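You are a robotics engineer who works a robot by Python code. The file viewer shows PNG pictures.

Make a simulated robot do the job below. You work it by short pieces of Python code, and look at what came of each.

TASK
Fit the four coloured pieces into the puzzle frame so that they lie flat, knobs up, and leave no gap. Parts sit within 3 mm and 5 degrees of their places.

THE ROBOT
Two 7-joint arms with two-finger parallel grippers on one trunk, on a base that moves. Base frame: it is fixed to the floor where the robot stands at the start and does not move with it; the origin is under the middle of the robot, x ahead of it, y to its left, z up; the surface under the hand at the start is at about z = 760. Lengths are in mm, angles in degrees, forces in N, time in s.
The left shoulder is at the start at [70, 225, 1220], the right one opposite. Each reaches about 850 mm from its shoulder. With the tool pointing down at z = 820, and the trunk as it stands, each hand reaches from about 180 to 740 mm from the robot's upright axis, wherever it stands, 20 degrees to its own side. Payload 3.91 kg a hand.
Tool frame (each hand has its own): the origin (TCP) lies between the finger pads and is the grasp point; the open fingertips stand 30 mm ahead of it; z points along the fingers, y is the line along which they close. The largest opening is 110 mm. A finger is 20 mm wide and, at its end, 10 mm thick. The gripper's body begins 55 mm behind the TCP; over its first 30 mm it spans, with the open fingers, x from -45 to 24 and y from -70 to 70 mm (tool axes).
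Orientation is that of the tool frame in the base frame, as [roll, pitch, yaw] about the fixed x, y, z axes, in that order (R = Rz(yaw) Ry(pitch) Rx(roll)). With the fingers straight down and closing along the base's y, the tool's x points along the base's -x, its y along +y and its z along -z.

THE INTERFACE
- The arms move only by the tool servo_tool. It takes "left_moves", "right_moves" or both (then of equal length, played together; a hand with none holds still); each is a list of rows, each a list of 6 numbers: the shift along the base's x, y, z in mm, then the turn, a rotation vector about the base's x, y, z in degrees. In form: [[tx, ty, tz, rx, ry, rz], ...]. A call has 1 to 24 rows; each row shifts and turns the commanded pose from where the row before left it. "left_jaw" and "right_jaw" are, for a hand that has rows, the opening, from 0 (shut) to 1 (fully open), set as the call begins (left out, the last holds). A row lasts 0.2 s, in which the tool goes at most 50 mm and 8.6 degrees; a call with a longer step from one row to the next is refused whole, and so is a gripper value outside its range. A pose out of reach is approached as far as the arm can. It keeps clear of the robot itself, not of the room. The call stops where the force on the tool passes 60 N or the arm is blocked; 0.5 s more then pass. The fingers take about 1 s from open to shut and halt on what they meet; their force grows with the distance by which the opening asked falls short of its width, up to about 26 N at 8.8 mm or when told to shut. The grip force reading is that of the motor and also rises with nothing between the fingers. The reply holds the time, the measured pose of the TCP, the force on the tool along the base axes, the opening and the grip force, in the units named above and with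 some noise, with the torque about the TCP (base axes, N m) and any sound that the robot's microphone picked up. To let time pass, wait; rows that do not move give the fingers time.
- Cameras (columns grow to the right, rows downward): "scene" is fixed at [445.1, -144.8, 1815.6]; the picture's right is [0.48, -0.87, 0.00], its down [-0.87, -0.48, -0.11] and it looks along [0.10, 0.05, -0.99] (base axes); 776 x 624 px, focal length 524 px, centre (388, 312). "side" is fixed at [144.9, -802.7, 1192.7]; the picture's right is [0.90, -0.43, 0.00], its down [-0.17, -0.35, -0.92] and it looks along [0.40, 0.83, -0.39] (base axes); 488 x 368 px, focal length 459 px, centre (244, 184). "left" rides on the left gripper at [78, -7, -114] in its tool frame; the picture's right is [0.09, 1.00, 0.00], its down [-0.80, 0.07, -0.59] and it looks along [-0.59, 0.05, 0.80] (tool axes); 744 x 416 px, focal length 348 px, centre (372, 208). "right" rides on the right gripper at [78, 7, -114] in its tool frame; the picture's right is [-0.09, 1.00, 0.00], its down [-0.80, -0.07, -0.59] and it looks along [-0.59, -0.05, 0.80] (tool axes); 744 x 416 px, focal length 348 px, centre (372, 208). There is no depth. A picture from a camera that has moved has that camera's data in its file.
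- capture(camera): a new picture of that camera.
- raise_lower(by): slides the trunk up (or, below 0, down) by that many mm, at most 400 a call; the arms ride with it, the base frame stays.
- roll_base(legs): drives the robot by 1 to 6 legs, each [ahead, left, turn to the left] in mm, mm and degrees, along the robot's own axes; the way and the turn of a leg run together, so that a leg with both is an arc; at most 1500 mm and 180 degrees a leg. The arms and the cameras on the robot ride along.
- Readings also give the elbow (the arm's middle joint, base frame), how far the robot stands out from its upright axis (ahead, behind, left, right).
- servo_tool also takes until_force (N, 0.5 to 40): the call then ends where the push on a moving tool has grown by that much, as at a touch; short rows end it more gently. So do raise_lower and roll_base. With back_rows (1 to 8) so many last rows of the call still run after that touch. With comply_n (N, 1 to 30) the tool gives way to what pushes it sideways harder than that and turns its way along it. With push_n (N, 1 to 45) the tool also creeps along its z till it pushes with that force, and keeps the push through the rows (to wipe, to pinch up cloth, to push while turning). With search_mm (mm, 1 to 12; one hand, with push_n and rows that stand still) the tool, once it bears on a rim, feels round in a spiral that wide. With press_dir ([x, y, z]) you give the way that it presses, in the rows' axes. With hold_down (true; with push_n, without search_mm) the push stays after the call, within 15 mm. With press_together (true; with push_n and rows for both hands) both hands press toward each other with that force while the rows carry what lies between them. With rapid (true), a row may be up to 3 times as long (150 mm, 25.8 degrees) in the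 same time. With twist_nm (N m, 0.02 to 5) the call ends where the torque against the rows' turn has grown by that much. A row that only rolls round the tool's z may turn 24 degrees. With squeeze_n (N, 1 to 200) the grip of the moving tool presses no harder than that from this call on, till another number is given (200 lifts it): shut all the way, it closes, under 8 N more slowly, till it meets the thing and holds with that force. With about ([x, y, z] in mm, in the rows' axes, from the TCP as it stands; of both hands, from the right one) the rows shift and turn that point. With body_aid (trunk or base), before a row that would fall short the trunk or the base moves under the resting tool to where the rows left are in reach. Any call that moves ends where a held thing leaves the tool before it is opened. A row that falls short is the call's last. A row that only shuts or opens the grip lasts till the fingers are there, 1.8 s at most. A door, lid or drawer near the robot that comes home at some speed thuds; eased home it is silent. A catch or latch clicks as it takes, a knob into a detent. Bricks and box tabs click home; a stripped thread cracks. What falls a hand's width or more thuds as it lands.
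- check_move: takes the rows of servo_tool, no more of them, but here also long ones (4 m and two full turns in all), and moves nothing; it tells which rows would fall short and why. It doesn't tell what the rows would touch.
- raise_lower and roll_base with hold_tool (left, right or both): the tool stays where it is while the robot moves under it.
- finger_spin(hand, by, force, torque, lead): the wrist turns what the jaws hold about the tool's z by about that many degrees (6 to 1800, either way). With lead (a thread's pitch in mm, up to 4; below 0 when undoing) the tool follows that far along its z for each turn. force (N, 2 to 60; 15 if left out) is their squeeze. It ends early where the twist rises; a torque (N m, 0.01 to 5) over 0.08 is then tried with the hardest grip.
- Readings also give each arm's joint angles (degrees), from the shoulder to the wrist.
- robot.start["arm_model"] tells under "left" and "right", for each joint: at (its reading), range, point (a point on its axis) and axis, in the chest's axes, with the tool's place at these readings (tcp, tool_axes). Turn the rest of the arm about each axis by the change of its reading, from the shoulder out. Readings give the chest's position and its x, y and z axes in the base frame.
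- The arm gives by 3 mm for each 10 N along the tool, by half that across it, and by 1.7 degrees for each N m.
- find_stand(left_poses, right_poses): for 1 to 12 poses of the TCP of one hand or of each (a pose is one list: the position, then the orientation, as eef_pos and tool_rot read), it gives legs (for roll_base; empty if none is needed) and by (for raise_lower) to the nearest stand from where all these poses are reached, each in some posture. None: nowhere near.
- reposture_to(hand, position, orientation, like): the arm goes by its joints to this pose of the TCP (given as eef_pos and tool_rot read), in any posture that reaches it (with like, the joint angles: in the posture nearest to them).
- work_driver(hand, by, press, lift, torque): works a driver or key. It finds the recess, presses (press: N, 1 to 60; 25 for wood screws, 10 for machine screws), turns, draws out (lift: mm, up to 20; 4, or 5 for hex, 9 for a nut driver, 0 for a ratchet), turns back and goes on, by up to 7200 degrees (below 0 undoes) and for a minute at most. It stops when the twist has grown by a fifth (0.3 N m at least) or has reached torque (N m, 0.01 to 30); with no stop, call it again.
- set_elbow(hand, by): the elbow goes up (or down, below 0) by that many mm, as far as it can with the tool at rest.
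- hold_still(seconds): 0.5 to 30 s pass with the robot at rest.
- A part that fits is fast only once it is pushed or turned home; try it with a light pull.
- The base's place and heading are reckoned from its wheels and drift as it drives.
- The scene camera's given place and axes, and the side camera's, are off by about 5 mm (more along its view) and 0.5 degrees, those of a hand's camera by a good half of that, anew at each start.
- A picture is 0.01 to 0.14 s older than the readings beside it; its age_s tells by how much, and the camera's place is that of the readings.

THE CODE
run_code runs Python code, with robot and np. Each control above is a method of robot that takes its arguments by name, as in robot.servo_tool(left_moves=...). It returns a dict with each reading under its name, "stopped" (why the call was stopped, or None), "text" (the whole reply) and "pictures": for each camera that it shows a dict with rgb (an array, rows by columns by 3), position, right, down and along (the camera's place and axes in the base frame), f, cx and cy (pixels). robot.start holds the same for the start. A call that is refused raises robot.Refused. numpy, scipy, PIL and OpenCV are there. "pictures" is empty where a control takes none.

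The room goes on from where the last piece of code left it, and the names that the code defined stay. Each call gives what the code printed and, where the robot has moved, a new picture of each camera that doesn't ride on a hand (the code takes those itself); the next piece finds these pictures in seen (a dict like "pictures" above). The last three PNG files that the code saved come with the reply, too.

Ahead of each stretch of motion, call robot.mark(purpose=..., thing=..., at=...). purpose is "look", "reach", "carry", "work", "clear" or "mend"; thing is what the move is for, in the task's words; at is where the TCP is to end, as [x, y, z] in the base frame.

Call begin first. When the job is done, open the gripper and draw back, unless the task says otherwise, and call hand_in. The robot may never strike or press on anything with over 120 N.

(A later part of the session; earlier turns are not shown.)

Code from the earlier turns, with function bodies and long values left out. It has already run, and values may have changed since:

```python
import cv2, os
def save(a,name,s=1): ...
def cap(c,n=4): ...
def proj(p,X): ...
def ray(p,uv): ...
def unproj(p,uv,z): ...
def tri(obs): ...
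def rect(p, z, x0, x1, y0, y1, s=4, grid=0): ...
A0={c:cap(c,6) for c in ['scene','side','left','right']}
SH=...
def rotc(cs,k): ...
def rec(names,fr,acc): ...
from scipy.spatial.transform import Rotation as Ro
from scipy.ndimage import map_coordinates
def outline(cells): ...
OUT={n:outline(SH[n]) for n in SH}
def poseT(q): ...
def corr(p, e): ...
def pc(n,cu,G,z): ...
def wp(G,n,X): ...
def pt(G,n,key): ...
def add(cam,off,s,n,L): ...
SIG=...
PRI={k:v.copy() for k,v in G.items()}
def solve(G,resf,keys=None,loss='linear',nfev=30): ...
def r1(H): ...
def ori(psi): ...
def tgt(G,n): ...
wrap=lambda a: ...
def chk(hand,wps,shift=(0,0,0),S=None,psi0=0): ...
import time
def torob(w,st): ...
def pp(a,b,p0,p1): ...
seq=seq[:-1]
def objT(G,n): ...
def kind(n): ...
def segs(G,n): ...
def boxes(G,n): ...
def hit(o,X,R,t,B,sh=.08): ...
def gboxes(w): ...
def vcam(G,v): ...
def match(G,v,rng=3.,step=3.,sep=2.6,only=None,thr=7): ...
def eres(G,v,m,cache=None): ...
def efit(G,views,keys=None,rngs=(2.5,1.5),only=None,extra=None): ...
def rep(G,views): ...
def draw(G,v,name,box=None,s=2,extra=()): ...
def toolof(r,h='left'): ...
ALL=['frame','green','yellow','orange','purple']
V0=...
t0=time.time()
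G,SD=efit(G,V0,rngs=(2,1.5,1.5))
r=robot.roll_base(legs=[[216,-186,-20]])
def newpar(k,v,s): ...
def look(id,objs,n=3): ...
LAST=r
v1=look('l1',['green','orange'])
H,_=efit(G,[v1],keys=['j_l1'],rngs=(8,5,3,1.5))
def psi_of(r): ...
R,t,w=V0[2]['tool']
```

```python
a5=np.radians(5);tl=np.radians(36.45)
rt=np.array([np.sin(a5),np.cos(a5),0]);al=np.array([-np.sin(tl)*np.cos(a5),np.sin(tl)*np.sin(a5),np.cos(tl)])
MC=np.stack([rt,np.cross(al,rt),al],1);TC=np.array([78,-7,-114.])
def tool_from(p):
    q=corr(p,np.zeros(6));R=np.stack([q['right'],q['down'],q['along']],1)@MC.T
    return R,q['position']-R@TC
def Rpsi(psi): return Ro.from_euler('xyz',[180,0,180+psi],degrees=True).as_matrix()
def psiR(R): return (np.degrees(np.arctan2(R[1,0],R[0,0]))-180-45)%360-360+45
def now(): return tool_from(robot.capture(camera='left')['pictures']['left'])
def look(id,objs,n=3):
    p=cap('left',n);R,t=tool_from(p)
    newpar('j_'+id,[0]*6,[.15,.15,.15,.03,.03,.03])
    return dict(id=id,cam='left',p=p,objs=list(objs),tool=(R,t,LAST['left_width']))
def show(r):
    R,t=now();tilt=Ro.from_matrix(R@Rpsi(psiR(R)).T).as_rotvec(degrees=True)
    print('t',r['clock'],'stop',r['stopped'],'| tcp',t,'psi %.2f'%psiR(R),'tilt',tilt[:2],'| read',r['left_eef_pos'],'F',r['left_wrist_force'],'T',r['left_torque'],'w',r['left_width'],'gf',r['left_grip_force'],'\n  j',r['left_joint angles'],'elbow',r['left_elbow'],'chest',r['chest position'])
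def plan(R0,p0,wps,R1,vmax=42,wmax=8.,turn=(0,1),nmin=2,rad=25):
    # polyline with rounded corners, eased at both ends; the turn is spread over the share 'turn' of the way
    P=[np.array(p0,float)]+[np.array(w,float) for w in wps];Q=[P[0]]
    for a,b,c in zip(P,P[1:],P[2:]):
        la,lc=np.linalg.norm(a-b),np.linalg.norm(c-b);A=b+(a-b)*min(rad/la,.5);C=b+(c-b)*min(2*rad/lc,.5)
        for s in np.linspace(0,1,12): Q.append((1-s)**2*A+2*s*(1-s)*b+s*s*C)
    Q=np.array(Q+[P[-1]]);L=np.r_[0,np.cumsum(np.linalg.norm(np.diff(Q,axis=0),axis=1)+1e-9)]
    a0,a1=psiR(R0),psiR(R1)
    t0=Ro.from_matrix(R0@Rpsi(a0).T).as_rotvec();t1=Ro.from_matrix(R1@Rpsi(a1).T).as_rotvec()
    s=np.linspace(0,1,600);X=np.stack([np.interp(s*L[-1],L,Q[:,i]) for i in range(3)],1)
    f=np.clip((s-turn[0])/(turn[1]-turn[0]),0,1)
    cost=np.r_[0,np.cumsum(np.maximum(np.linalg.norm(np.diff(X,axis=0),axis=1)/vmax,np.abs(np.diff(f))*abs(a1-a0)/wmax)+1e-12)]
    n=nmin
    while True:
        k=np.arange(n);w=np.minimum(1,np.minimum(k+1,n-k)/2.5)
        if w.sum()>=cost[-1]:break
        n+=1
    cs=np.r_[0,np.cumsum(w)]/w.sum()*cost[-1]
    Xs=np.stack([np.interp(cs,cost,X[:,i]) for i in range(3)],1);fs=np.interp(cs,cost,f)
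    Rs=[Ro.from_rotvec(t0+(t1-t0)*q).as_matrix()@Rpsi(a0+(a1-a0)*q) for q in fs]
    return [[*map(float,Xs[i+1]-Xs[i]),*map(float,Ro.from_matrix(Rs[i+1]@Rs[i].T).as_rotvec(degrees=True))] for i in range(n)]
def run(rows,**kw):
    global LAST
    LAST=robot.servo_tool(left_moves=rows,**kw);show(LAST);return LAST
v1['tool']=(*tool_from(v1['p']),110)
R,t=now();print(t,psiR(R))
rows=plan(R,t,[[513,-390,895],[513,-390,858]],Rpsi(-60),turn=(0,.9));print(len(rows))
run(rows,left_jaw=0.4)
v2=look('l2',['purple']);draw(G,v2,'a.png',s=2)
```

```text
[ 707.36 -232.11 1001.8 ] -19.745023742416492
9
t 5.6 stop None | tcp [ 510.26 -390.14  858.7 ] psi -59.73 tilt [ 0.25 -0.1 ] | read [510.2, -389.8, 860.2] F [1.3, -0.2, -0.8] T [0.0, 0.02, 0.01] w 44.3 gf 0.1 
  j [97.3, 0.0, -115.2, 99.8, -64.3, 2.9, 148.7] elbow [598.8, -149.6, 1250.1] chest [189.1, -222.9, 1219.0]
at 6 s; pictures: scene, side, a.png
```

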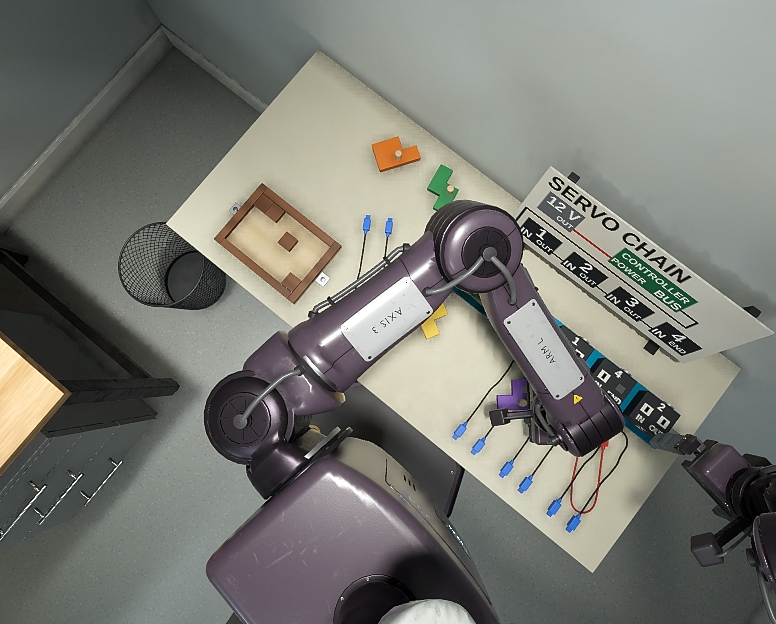

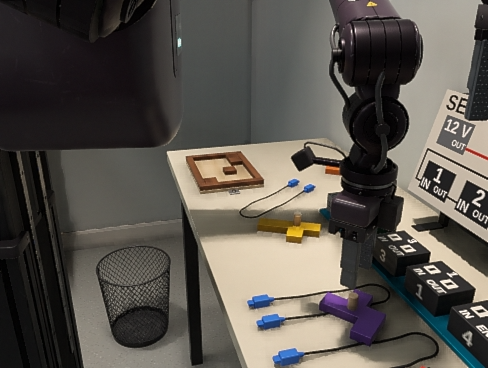

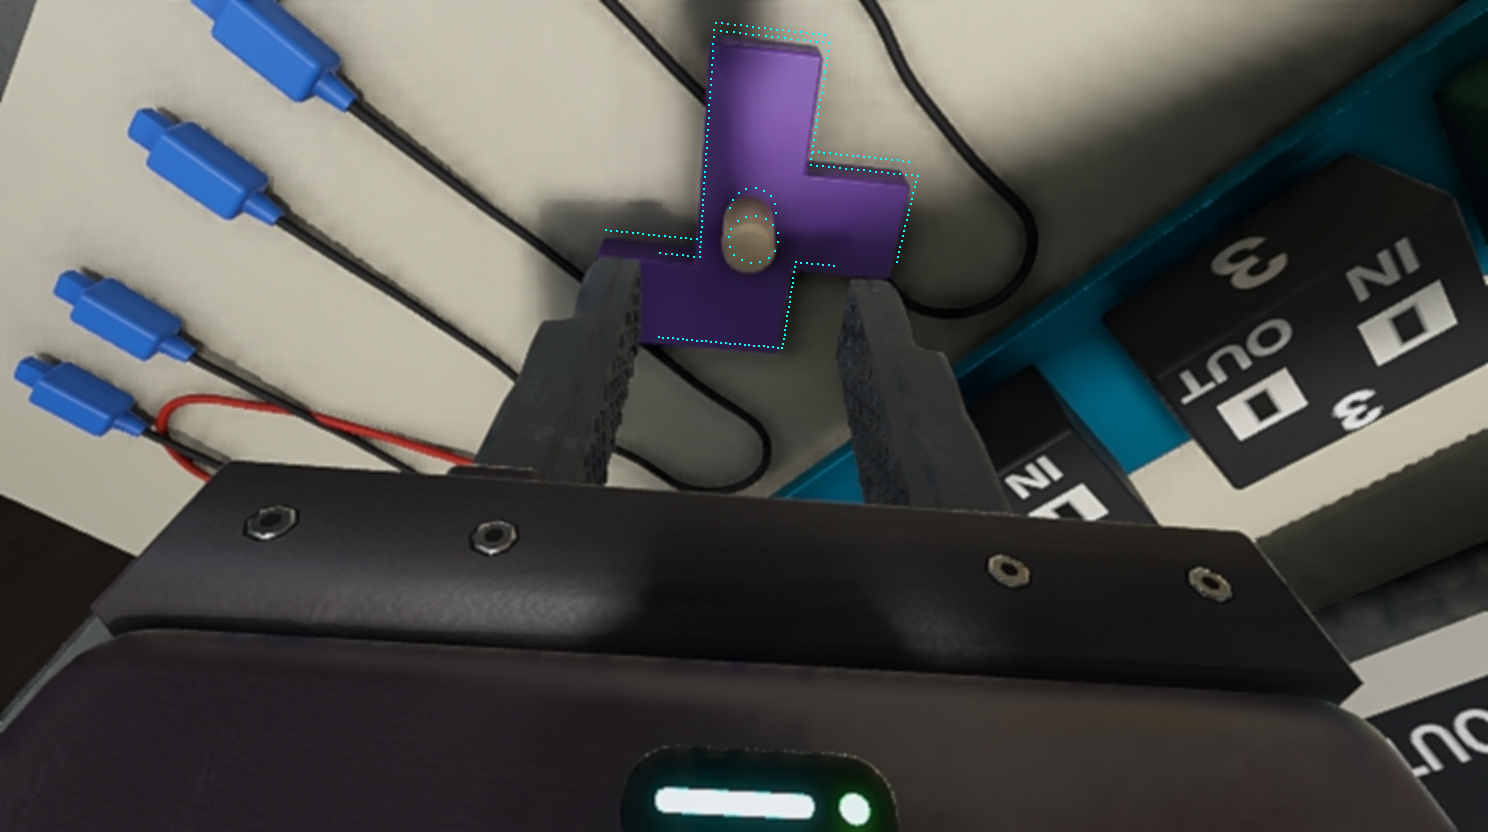

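```python
def prealign(G,v,rngs=(8,5,3,1.5),only=None):
    k='j_'+v['id'];s=SIG[k];SIG[k]=[6,6,6,.5,.5,.5]
    H,_=efit(G,[v],keys=[k],rngs=rngs,only=only);SIG[k]=s;return H
def bundle(G,views,keys=None,rngs=(1.5,1.5),extra=None):
    ms=[match(G,v,1.5) for v in views]
    def rf(H):
        ch={};r=np.concatenate([eres(H,v,m,ch) for v,m in zip(views,ms)])/.7
        return np.r_[r,extra(H)] if extra else r
    G,SD=solve(G,rf,keys,nfev=8)
    return efit(G,views,keys,rngs,extra=extra)
SIG['j_l1']=[.15,.15,.15,.03,.03,.03]
vs1=dict(id='sc1',cam='scene',p=cap('scene',4),objs=['frame','orange'],old=1)
G=prealign(G,v1);G=prealign(G,v2)
VW=V0+[vs1,v1,v2]
G,SD=bundle(G,VW);rep(G,VW)
for k in G: print(k,G[k],SD[k])
def fingers(v,name,box,s=8):
    R,t,w=v['tool'];p=corr(v['p'],G['e_left'])
    im=cv2.resize(np.clip(255*(v['p']['rgb'][box[1]:box[3],box[0]:box[2]]/255)**.6,0,255).astype(np.uint8),None,fx=s,fy=s,interpolation=cv2.INTER_CUBIC)
    for sg in(1,-1):
        X=np.array([[x,sg*w/2,z] for x in(10,-10) for z in np.arange(30,-40,-2)]+[[10,sg*(w/2+y),30] for y in range(0,11,2)])@R.T+t
        for q,col in((p,(0,255,255)),(v['p'],(255,0,0))):
            for u in (proj(q,X)-box[:2])*s: cv2.circle(im,(int(u[0]),int(u[1])),2,col,-1)
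    save(im,name)
fingers(v2,'b.png',(270,90,470,250),7);fingers(V0[2],'c.png',(190,100,560,250),4)
draw(G,v2,'a.png',(280,0,480,190),6)
```

```text
sc0 363 med 0.15 | sd0 302 med 0.13 | l0 601 med 0.09 | r0 450 med 0.11 | sc1 255 med 0.1 | l1 288 med 0.08 | l2 221 med 0.23 | 
c [30.01] [0.1]
g [0.59] [0.03]
t [13.34] [0.1]
kr [6.66] [0.06]
kh [21.68] [0.15]
z0 [760.15] [1.94]
ff [8.6] [0.36]
fh [18.68] [0.35]
fw [15.72] [0.09]
fg [0.56] [0.09]
bg [0.24] [0.06]
frame [ 515.91  292.22 -100.13] [1.3  1.64 0.16]
green [821.28 -65.68   0.   -90.7    0.     0.  ] [1.71 1.54 0.   0.18 0.   0.  ]
yellow [ 570.87 -141.86    0.   -128.81    0.      0.  ] [1.2  1.07 0.   0.18 0.   0.  ]
orange [836.23  62.7    0.   -43.88   0.     0.  ] [1.81 1.71 0.   0.22 0.   0.  ]
purple [ 510.58 -388.18    0.35  -60.4     0.32   -0.09] [1.43 1.3  0.37 0.17 0.17 0.22]
e_scene [-1.23  0.12 -4.99  0.02 -0.86  0.22] [2.95 3.1  2.89 0.17 0.16 0.14]
e_side [-0.83 -0.42  1.52 -0.08 -0.11  0.11] [2.66 2.36 3.05 0.1  0.14 0.12]
e_left [ 0.72  0.67  4.07 -0.06 -0.15 -0.33] [1.31 1.32 1.65 0.11 0.1  0.12]
e_right [-1.93 -1.17 -3.54 -0.32 -0.04 -0.17] [1.55 1.55 1.75 0.14 0.12 0.12]
odo [ 2.31 -1.21 -0.12 -0.23  0.03 -0.1 ] [1.18 1.1  0.58 0.1  0.07 0.1 ]
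j_l1 [-0.   -0.01  0.01  0.   -0.   -0.  ] [0.15 0.15 0.15 0.03 0.03 0.03]
j_l2 [ 0.    0.   -0.01 -0.    0.   -0.  ] [0.15 0.15 0.15 0.03 0.03 0.03]
at 6 s; pictures: b.png, c.png, a.png
```

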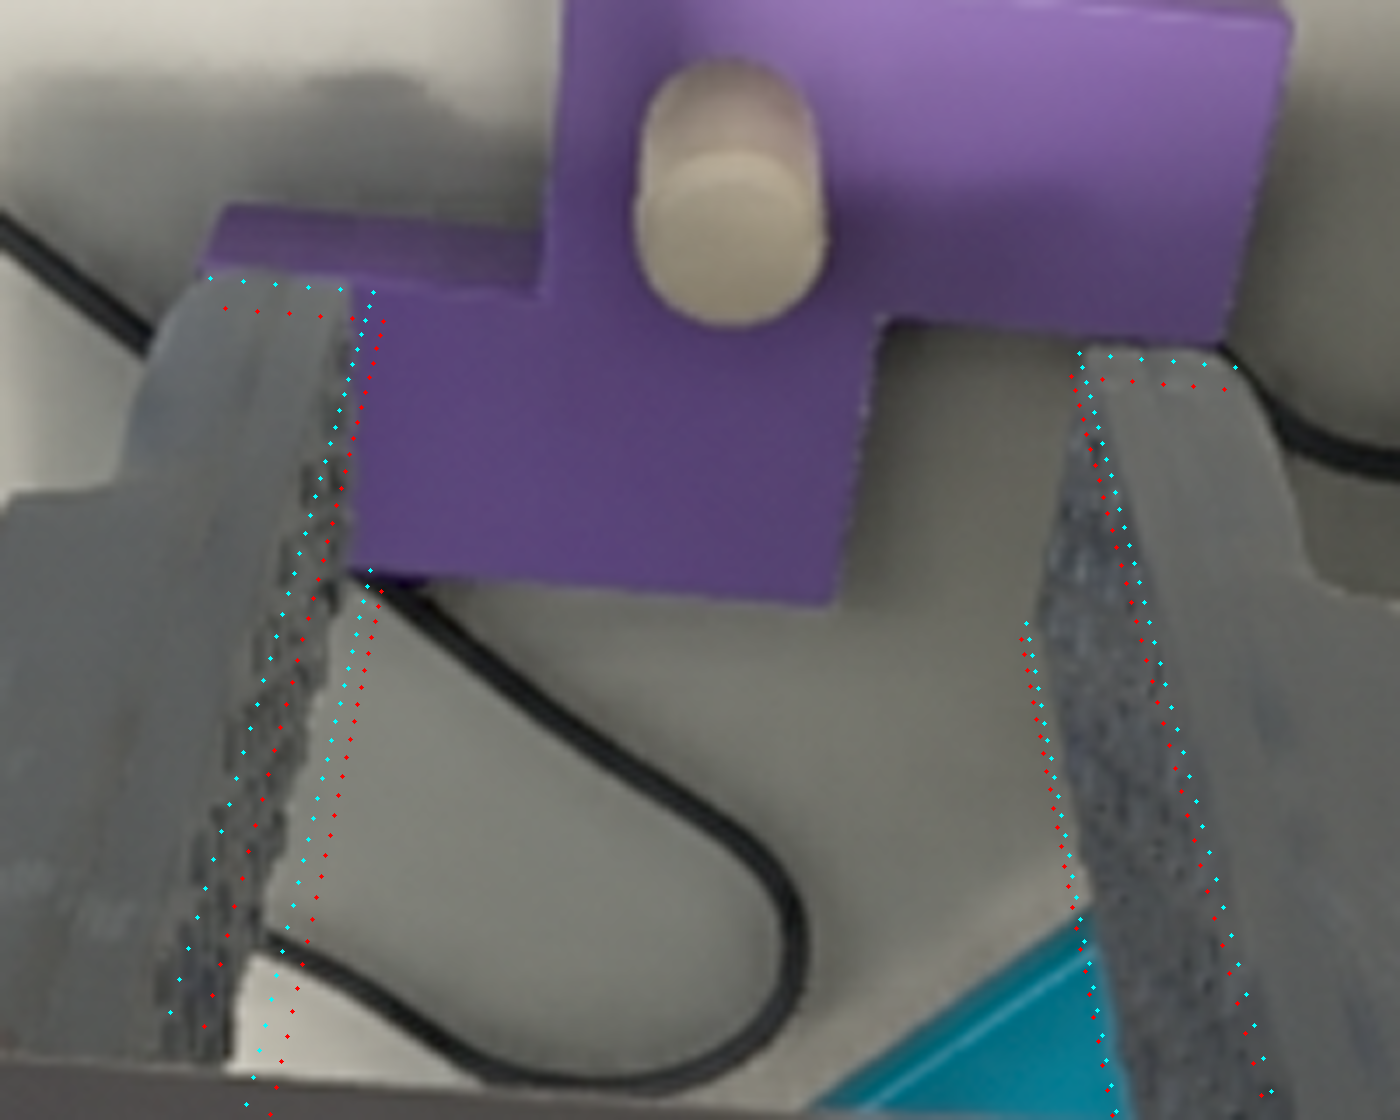

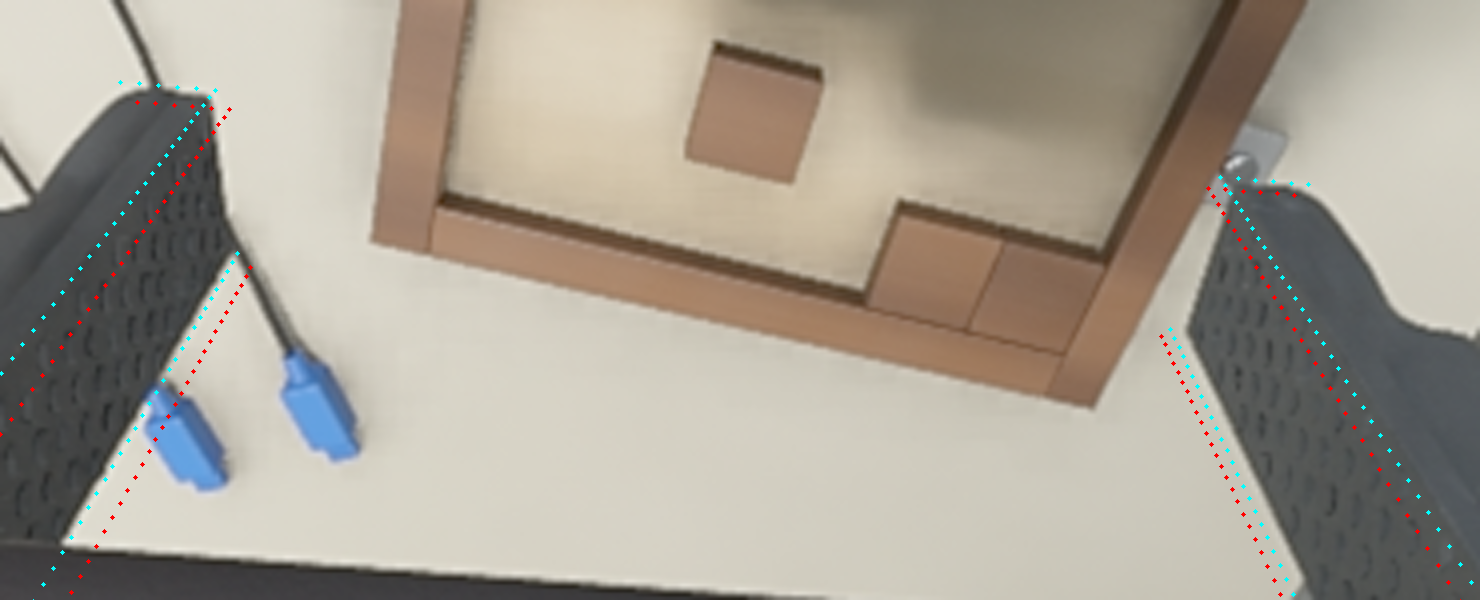

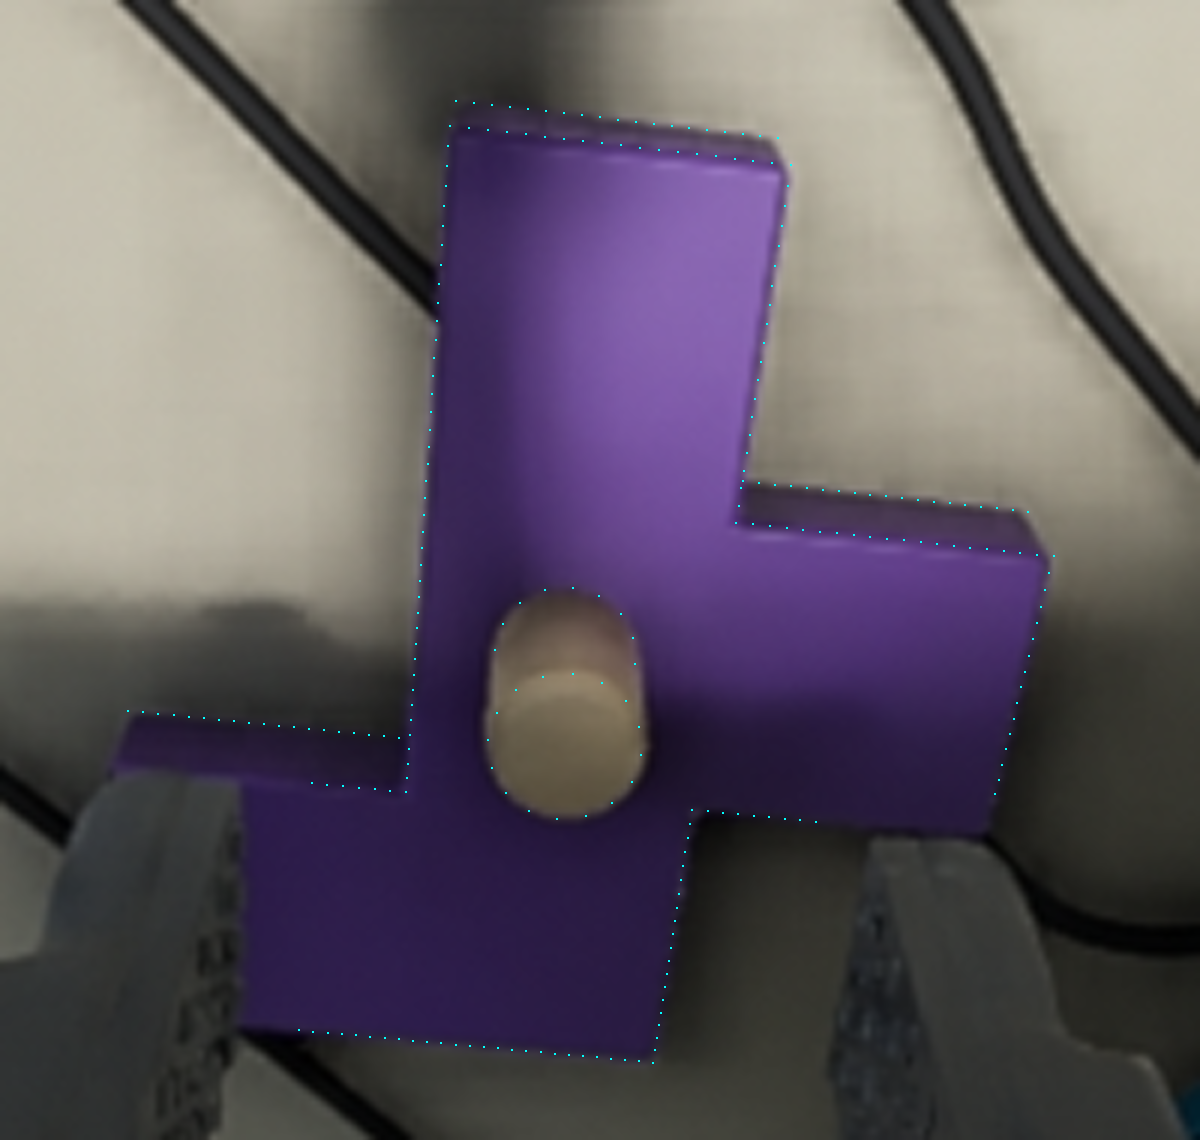

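```python
robot.mark(purpose='reach',thing='purple piece',at=[510.6,-388.2,808])
R,t=now()
run(plan(R,t,[[510.6,-388.2,808]],Rpsi(-60),vmax=25))
v3=look('l3',['purple']);G=prealign(G,v3,(4,2,1.5));print(G['j_l3'])
VW.append(v3);G,SD=bundle(G,VW);rep(G,VW)
for k in ['z0','t','purple','e_left','j_l2','j_l3']: print(k,G[k],SD[k])
draw(G,v3,'a.png',(220,0,540,260),4)
```

```text
t 6.6 stop None | tcp [ 512.28 -387.57  808.02] psi -60.39 tilt [-0.21  0.03] | read [513.2, -388.9, 808.2] F [0.4, 0.0, -0.3] T [-0.02, 0.02, 0.01] w 44.3 gf 0.0 
  j [92.6, -1.6, -120.5, 95.5, -59.0, -0.4, 145.7] elbow [601.0, -154.0, 1224.1] chest [188.8, -221.9, 1218.9]
[-1.71 -2.25  1.44 -0.19 -0.15  0.68]
sc0 361 med 0.14 | sd0 303 med 0.13 | l0 601 med 0.08 | r0 449 med 0.11 | sc1 254 med 0.1 | l1 289 med 0.09 | l2 220 med 0.25 | l3 58 med 0.44 | 
z0 [760.3] [1.91]
t [13.36] [0.1]
purple [ 511.25 -388.75    0.17  -60.48    0.24   -0.09] [1.39 1.27 0.37 0.16 0.16 0.21]
e_left [ 0.36  0.71  4.26 -0.16 -0.12 -0.3 ] [1.31 1.29 1.62 0.1  0.1  0.12]
j_l2 [ 0.29  0.19  0.07 -0.03  0.04  0.02] [0.13 0.13 0.14 0.03 0.03 0.03]
j_l3 [-0.29 -0.18 -0.08  0.02 -0.03 -0.01] [0.13 0.13 0.14 0.03 0.03 0.03]
at 7 s; pictures: scene, side, a.png
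```

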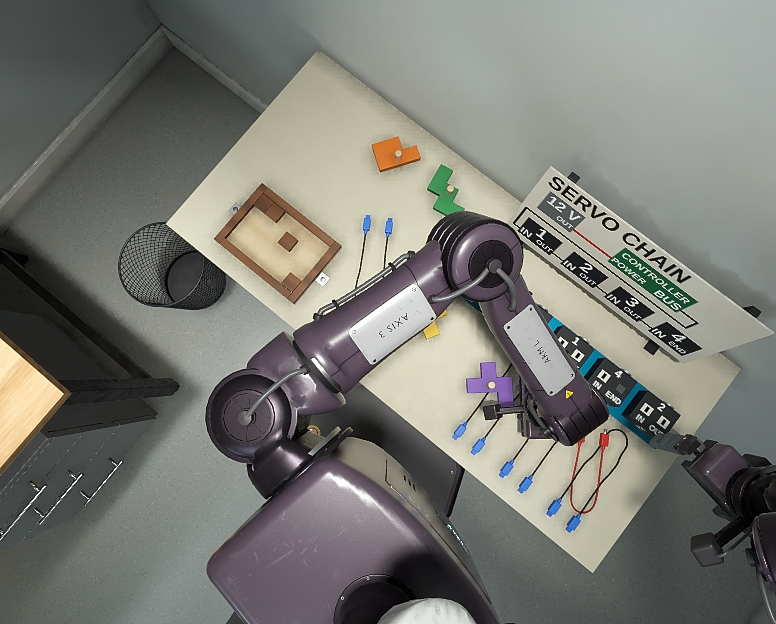

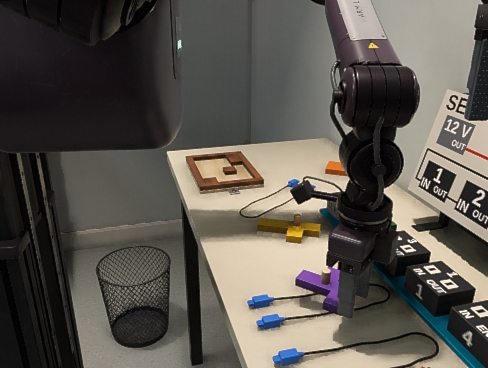

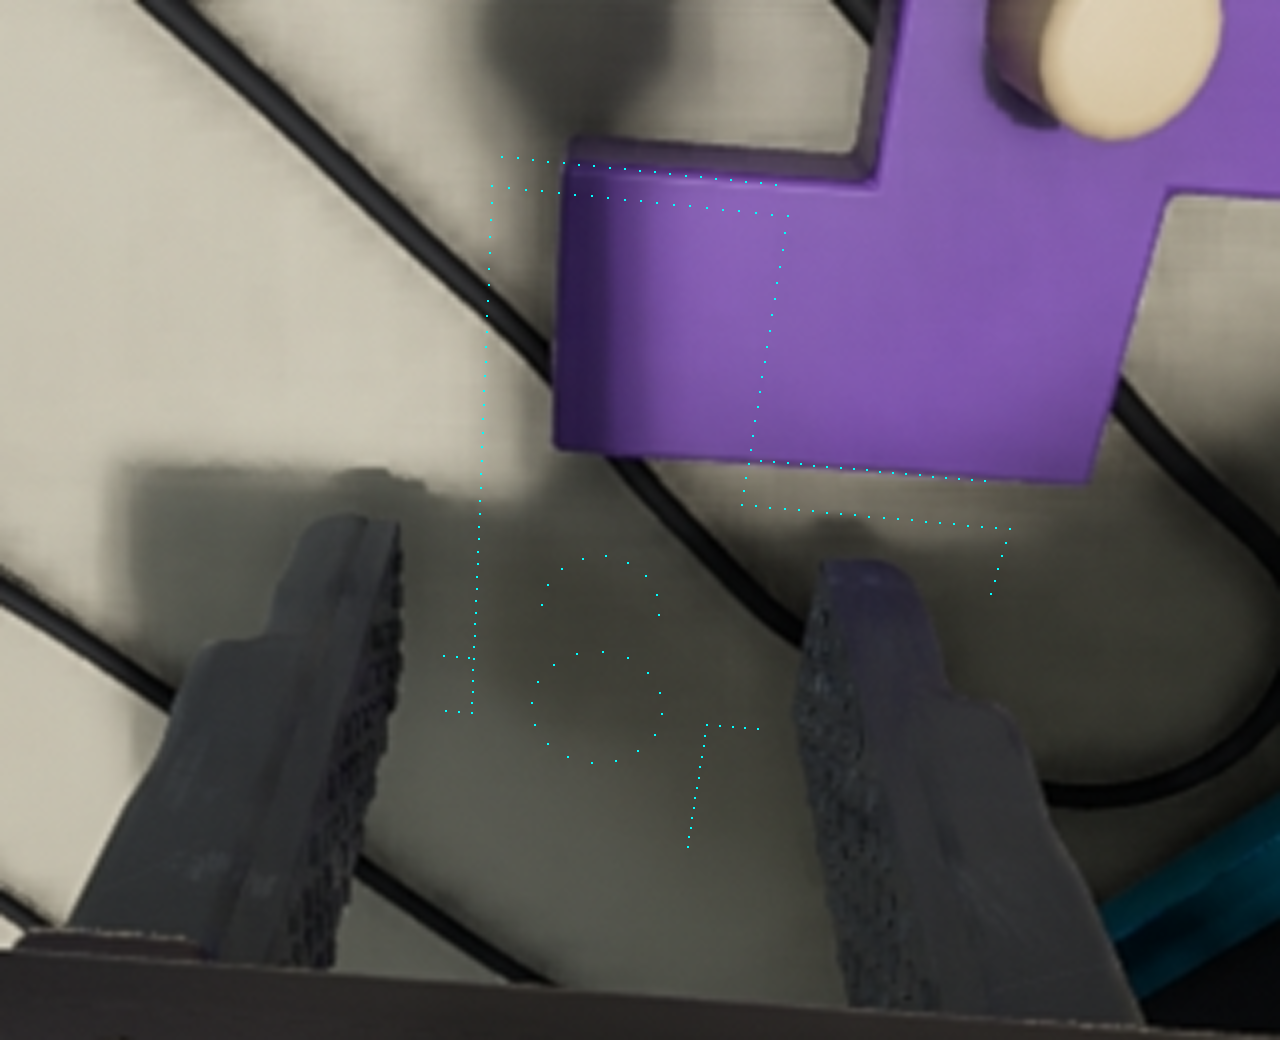

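```python
print(LAST['text'])
VW=[v for v in VW if v['id']!='l3'];G,SD=bundle(G,VW)
G['j_l3'][:]=0
k=unproj(vcam(G,v3),np.array([220+1130/4,42/4]),G['z0'][0]+35);print(k)
newpar('purple_b',[k[0],k[1],0,-60.4,0,0],[50,50,1,10,.5,.5]);v3['objs']=['purple_b']
G,SD=efit(G,[v3],keys=['purple_b'],rngs=(8,5,3,1.5));print(G['purple_b']);rep(G,[v3])
vs2=dict(id='sc2',cam='scene',p=cap('scene',4),objs=['frame','orange','green','yellow','purple_b'],old=1)
draw(G,vs2,'b.png',(200,110,660,550),3)
draw(G,v3,'a.png',(220,0,640,260),3)
```

```text
clock: 6.6
left_eef_pos: [513.2, -388.9, 808.2]
left_tool_rot: [-179.7, 0.1, 119.6]
left_wrist_force: [0.4, 0.0, -0.3]
left_torque: [-0.02, 0.02, 0.01]
left_width: 44.3
left_grip_force: 0.0
left_joint angles: [92.6, -1.6, -120.5, 95.5, -59.0, -0.4, 145.7]
left_elbow: [601.0, -154.0, 1224.1]
right_eef_pos: [515.3, -562.1, 1104.9]
right_tool_rot: [180.0, -0.1, 160.3]
right_wrist_force: [0.5, -0.2, -0.3]
right_torque: [-0.02, -0.03, -0.02]
right_width: 109.8
right_grip_force: 0.0
right_joint angles: [-25.7, 143.5, 39.4, 117.8, -64.3, 39.9, 157.8]
right_elbow: [232.3, -651.7, 1436.9]
left joints allow a turn about the tool's z of: [140.0, -40.0]
trunk travel left (down, up): [-715.0, 225.0]
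robot x, y, heading: [184.9, -219.8, -19.5]
stands out: [477.0, 265.0, 287.0, 473.0]
chest position: [188.8, -221.9, 1218.9]
chest axes: [[0.9412, -0.3377, -0.0039], [0.3378, 0.9412, 0.0013], [0.0032, -0.0026, 1.0]]
[ 511.29 -314.91  795.14]
[ 511.63 -314.87   -0.15  -58.9     0.23   -0.01]
l3 243 med 0.24 |
at 7 s; pictures: b.png, a.png
```

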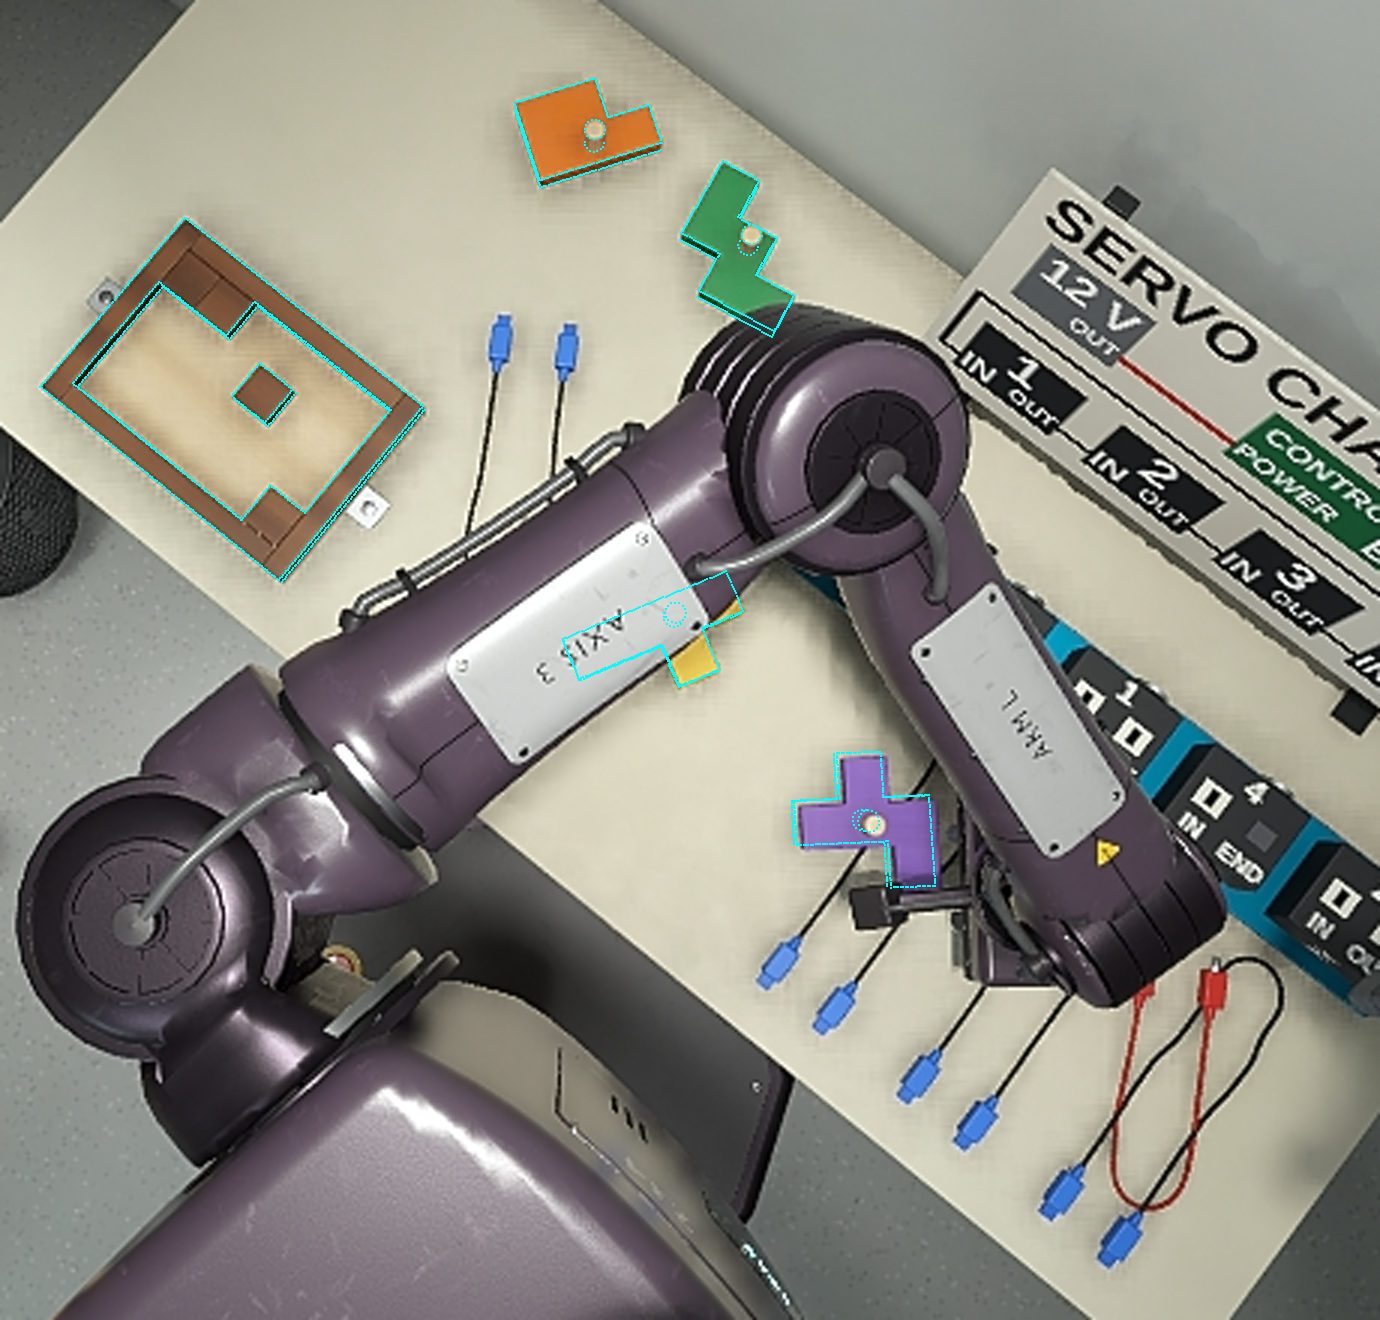

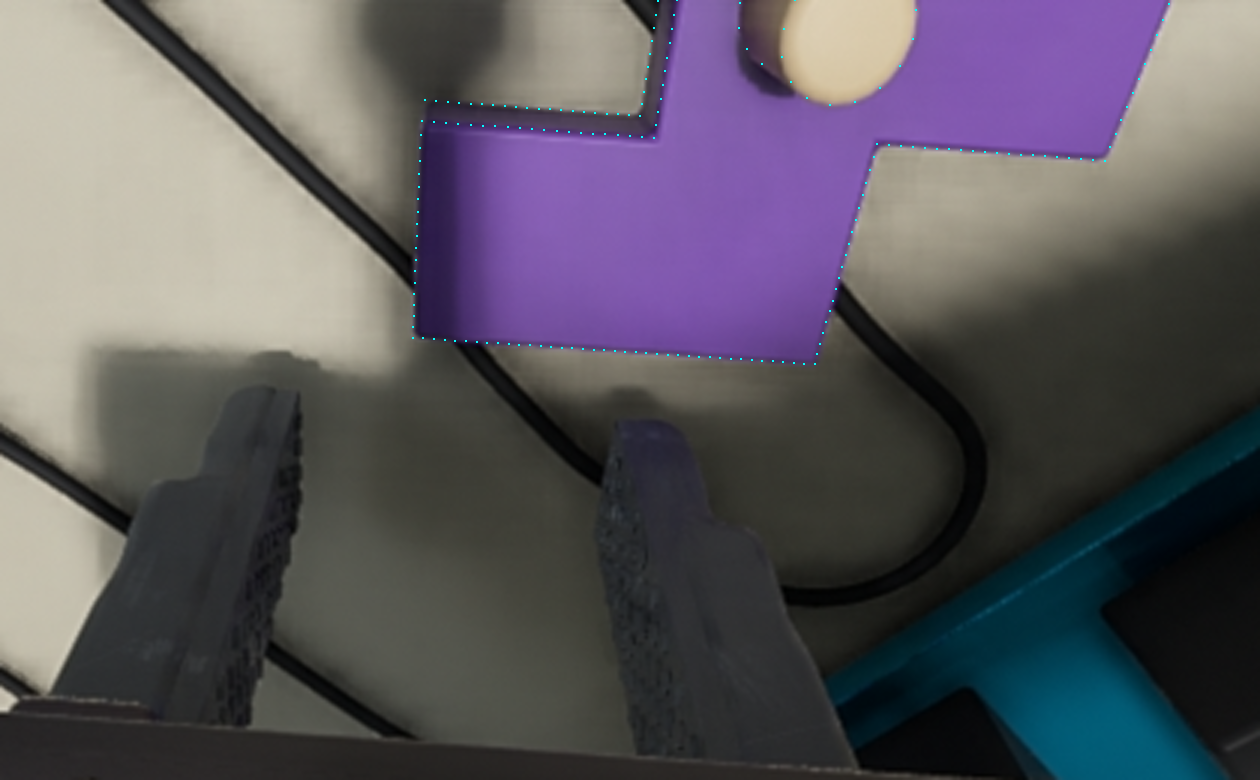

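```python
VW.append(v3)
robot.mark(purpose='mend',thing='purple piece',at=[511.6,-314.9,808])
R,t=now();CMD=[R,t+[.5,-.2,-.3]]
def go(wps,R1,kw={},**pk):
    rows=plan(CMD[0],CMD[1],wps,R1,**pk);assert len(rows)<=24,len(rows)
    r=run(rows,**kw);CMD[0]=R1;CMD[1]=np.array(wps[-1],float);print('  rows',len(rows),'cmd',CMD[1],round(psiR(R1),2));return r
go([[512.3,-380,842],[511.6,-314.9,842],[511.6,-314.9,808]],Rpsi(-59),vmax=22,rad=14)
v4=look('l4',['purple_b']);H=prealign(G,v4,(4,2,1.5));print(H['j_l4'])
draw(G,v4,'a.png',(220,0,540,260),4)
```

```text
t 8.6 stop None | tcp [ 511.98 -314.25  808.5 ] psi -58.76 tilt [0.16 0.28] | read [511.5, -313.2, 809.4] F [-0.1, -0.5, 0.3] T [0.0, 0.04, 0.01] w 44.3 gf 0.0 
  j [93.5, 10.2, -123.1, 109.0, -58.0, -6.7, 146.8] elbow [618.0, -97.7, 1228.1] chest [189.9, -222.2, 1220.2]
  rows 8 cmd [ 511.6 -314.9  808. ] -59.0
[-1.91  0.2   1.93  0.04  0.18  0.02]
at 9 s; pictures: scene, side, a.png
```

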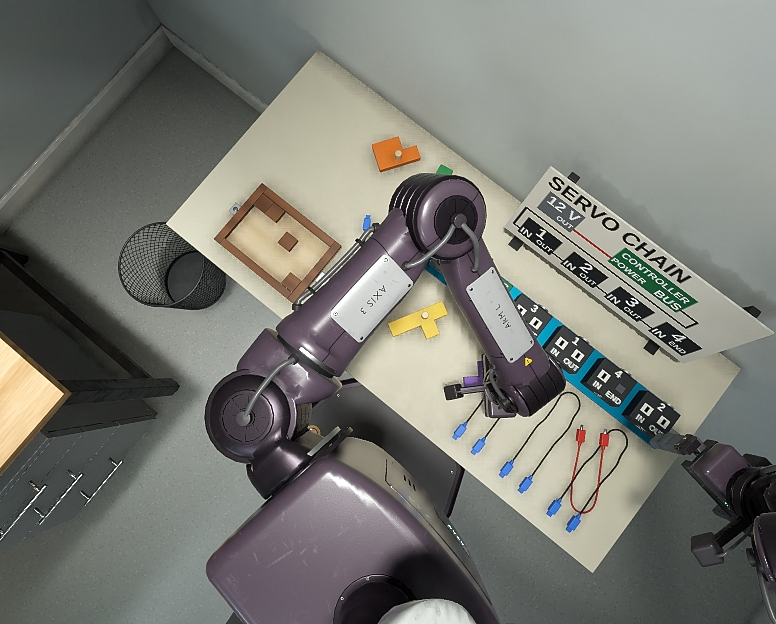

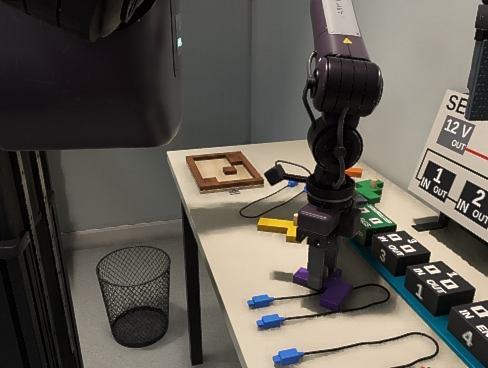

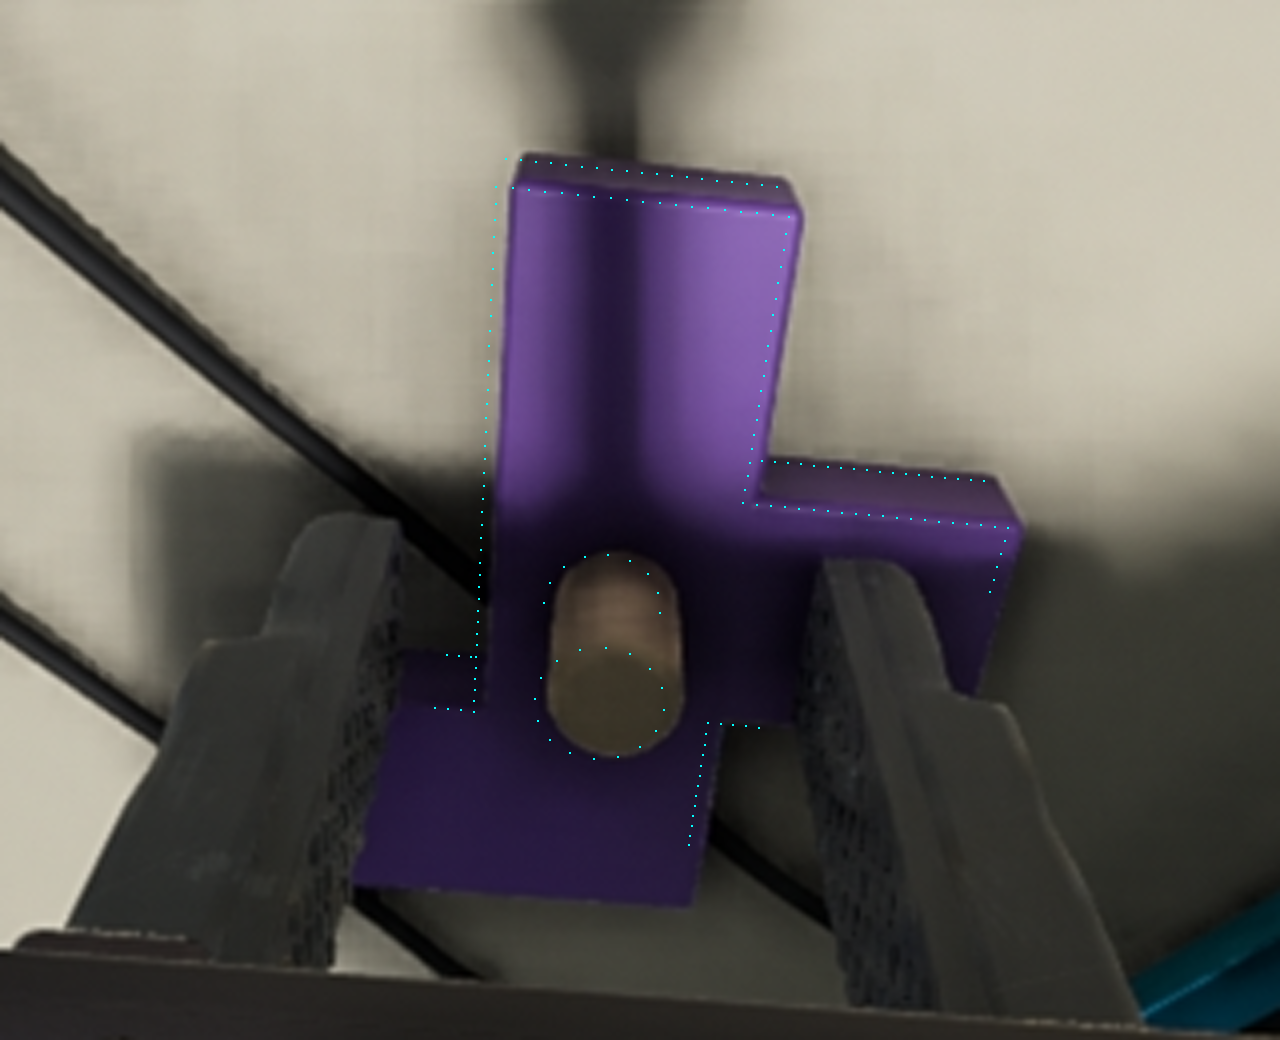

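```python
robot.mark(purpose='reach',thing='purple piece',at=[511.6,-314.9,808])
run([[0]*6],left_jaw=0.)
JS=[.8,.8,.8,.1,.1,.1]
def look(id,objs,n=3):
    p=cap('left',n);R,t=tool_from(p)
    newpar('j_'+id,[0]*6,JS)
    return dict(id=id,cam='left',p=p,objs=list(objs),tool=(R,t,LAST['left_width']),cmd=(CMD[0].copy(),CMD[1].copy()),read=np.array(LAST['left_eef_pos']))
newpar('j_l0',[0]*6,JS)
for k in list(SIG):
    if k.startswith('j_'): SIG[k]=JS
G['j_l4']=H['j_l4'];VW.append(v4)
G,SD=bundle(G,VW);rep(G,VW)
for k in G: print(k,G[k],SD[k])
newpar('purple_h',G['purple_b'],[50,50,3,10,1,1])
v5=look('l5',['purple_h']);G,SD=efit(G,[v5],keys=['purple_h'],rngs=(6,3,1.5));rep(G,[v5]);print(G['purple_h'])
def truetool(G,v):
    # tool pose that goes with the fitted camera pose
    p=vcam(G,v);q=corr(v['p'],G['e_left']);R,t,_=v['tool']
    Mp=np.stack([p[k] for k in('right','down','along')],1);Mq=np.stack([q[k] for k in('right','down','along')],1)
    D=Mp@Mq.T;return D@R,p['position']+D@(t-q['position'])
def inhand(G,v,n):
    R,t=truetool(G,v);Rp,tp=objT(G,n);return R.T@Rp,R.T@(tp-t)
IH=inhand(G,v5,'purple_h');print(IH[1],Ro.from_matrix(IH[0]).as_euler('xyz',degrees=True))
draw(G,v5,'a.png',(220,0,540,260),4)
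```

```text
t 9.7 stop None | tcp [ 511.58 -313.14  806.83] psi -58.75 tilt [0.16 0.24] | read [510.6, -312.4, 809.0] F [1.1, -0.6, -0.4] T [0.0, -0.03, -0.01] w 12.5 gf 25.7 
  j [93.4, 10.4, -123.1, 109.3, -57.9, -6.9, 146.8] elbow [621.1, -97.2, 1226.1] chest [189.9, -222.1, 1220.2]
sc0 359 med 0.14 | sd0 303 med 0.14 | l0 601 med 0.09 | r0 452 med 0.1 | sc1 254 med 0.1 | l1 289 med 0.08 | l2 220 med 0.22 | l3 239 med 0.19 | l4 204 med 0.26 | 
c [29.98] [0.11]
g [0.56] [0.02]
t [13.41] [0.1]
kr [6.71] [0.04]
kh [21.52] [0.14]
z0 [760.33] [2.02]
ff [8.68] [0.36]
fh [18.75] [0.36]
fw [15.71] [0.09]
fg [0.6] [0.08]
bg [0.25] [0.06]
frame [ 516.06  291.7  -100.15] [2.19 2.45 0.19]
green [821.12 -66.11   0.   -90.73   0.     0.  ] [2.27 2.05 0.   0.21 0.   0.  ]
yellow [ 570.85 -142.14    0.   -128.83    0.      0.  ] [1.72 1.58 0.   0.21 0.   0.  ]
orange [836.17  62.24   0.   -43.94   0.     0.  ] [2.42 2.3  0.   0.24 0.   0.  ]
purple [ 510.42 -388.38    0.44  -60.42    0.27   -0.05] [1.79 1.6  0.39 0.19 0.17 0.22]
e_scene [-1.32  0.17 -4.7   0.04 -0.85  0.24] [3.01 3.14 3.29 0.18 0.17 0.15]
e_side [-0.69 -0.1   2.07 -0.06 -0.1   0.12] [2.7  2.39 3.59 0.11 0.15 0.13]
e_left [ 0.37  0.75  4.09 -0.06 -0.14 -0.29] [1.55 1.5  1.85 0.12 0.13 0.14]
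e_right [-1.85 -1.07 -3.33 -0.34 -0.04 -0.14] [1.67 1.64 1.96 0.14 0.13 0.13]
odo [ 1.98 -1.54  0.01 -0.23  0.   -0.09] [1.68 1.79 0.77 0.15 0.09 0.11]
j_l1 [-0.08 -0.02  0.06  0.03 -0.01 -0.  ] [0.74 0.74 0.69 0.09 0.09 0.09]
j_l2 [ 0.04  0.06 -0.25 -0.03  0.   -0.02] [0.74 0.7  0.65 0.09 0.1  0.09]
j_l3 [ 0.66 -0.08 -0.83  0.02  0.    0.01] [0.6  0.57 0.56 0.09 0.09 0.08]
purple_b [ 511.62 -314.22    0.32  -58.96    0.15   -0.05] [1.77 1.67 0.69 0.18 0.16 0.17]
j_l4 [-0.67 -0.05  0.99 -0.01 -0.   -0.  ] [0.6  0.59 0.55 0.09 0.09 0.08]
j_l0 [ 0.09  0.16  0.19 -0.02 -0.   -0.01] [0.78 0.74 0.72 0.09 0.09 0.09]
l5 158 med 0.19 | 
[ 510.6  -312.56   -1.38  -57.94    2.46    0.12]
[ 0.78 -0.44 47.89] [-178.67   -1.89  179.16]
at 10 s; pictures: scene, side, a.png
```

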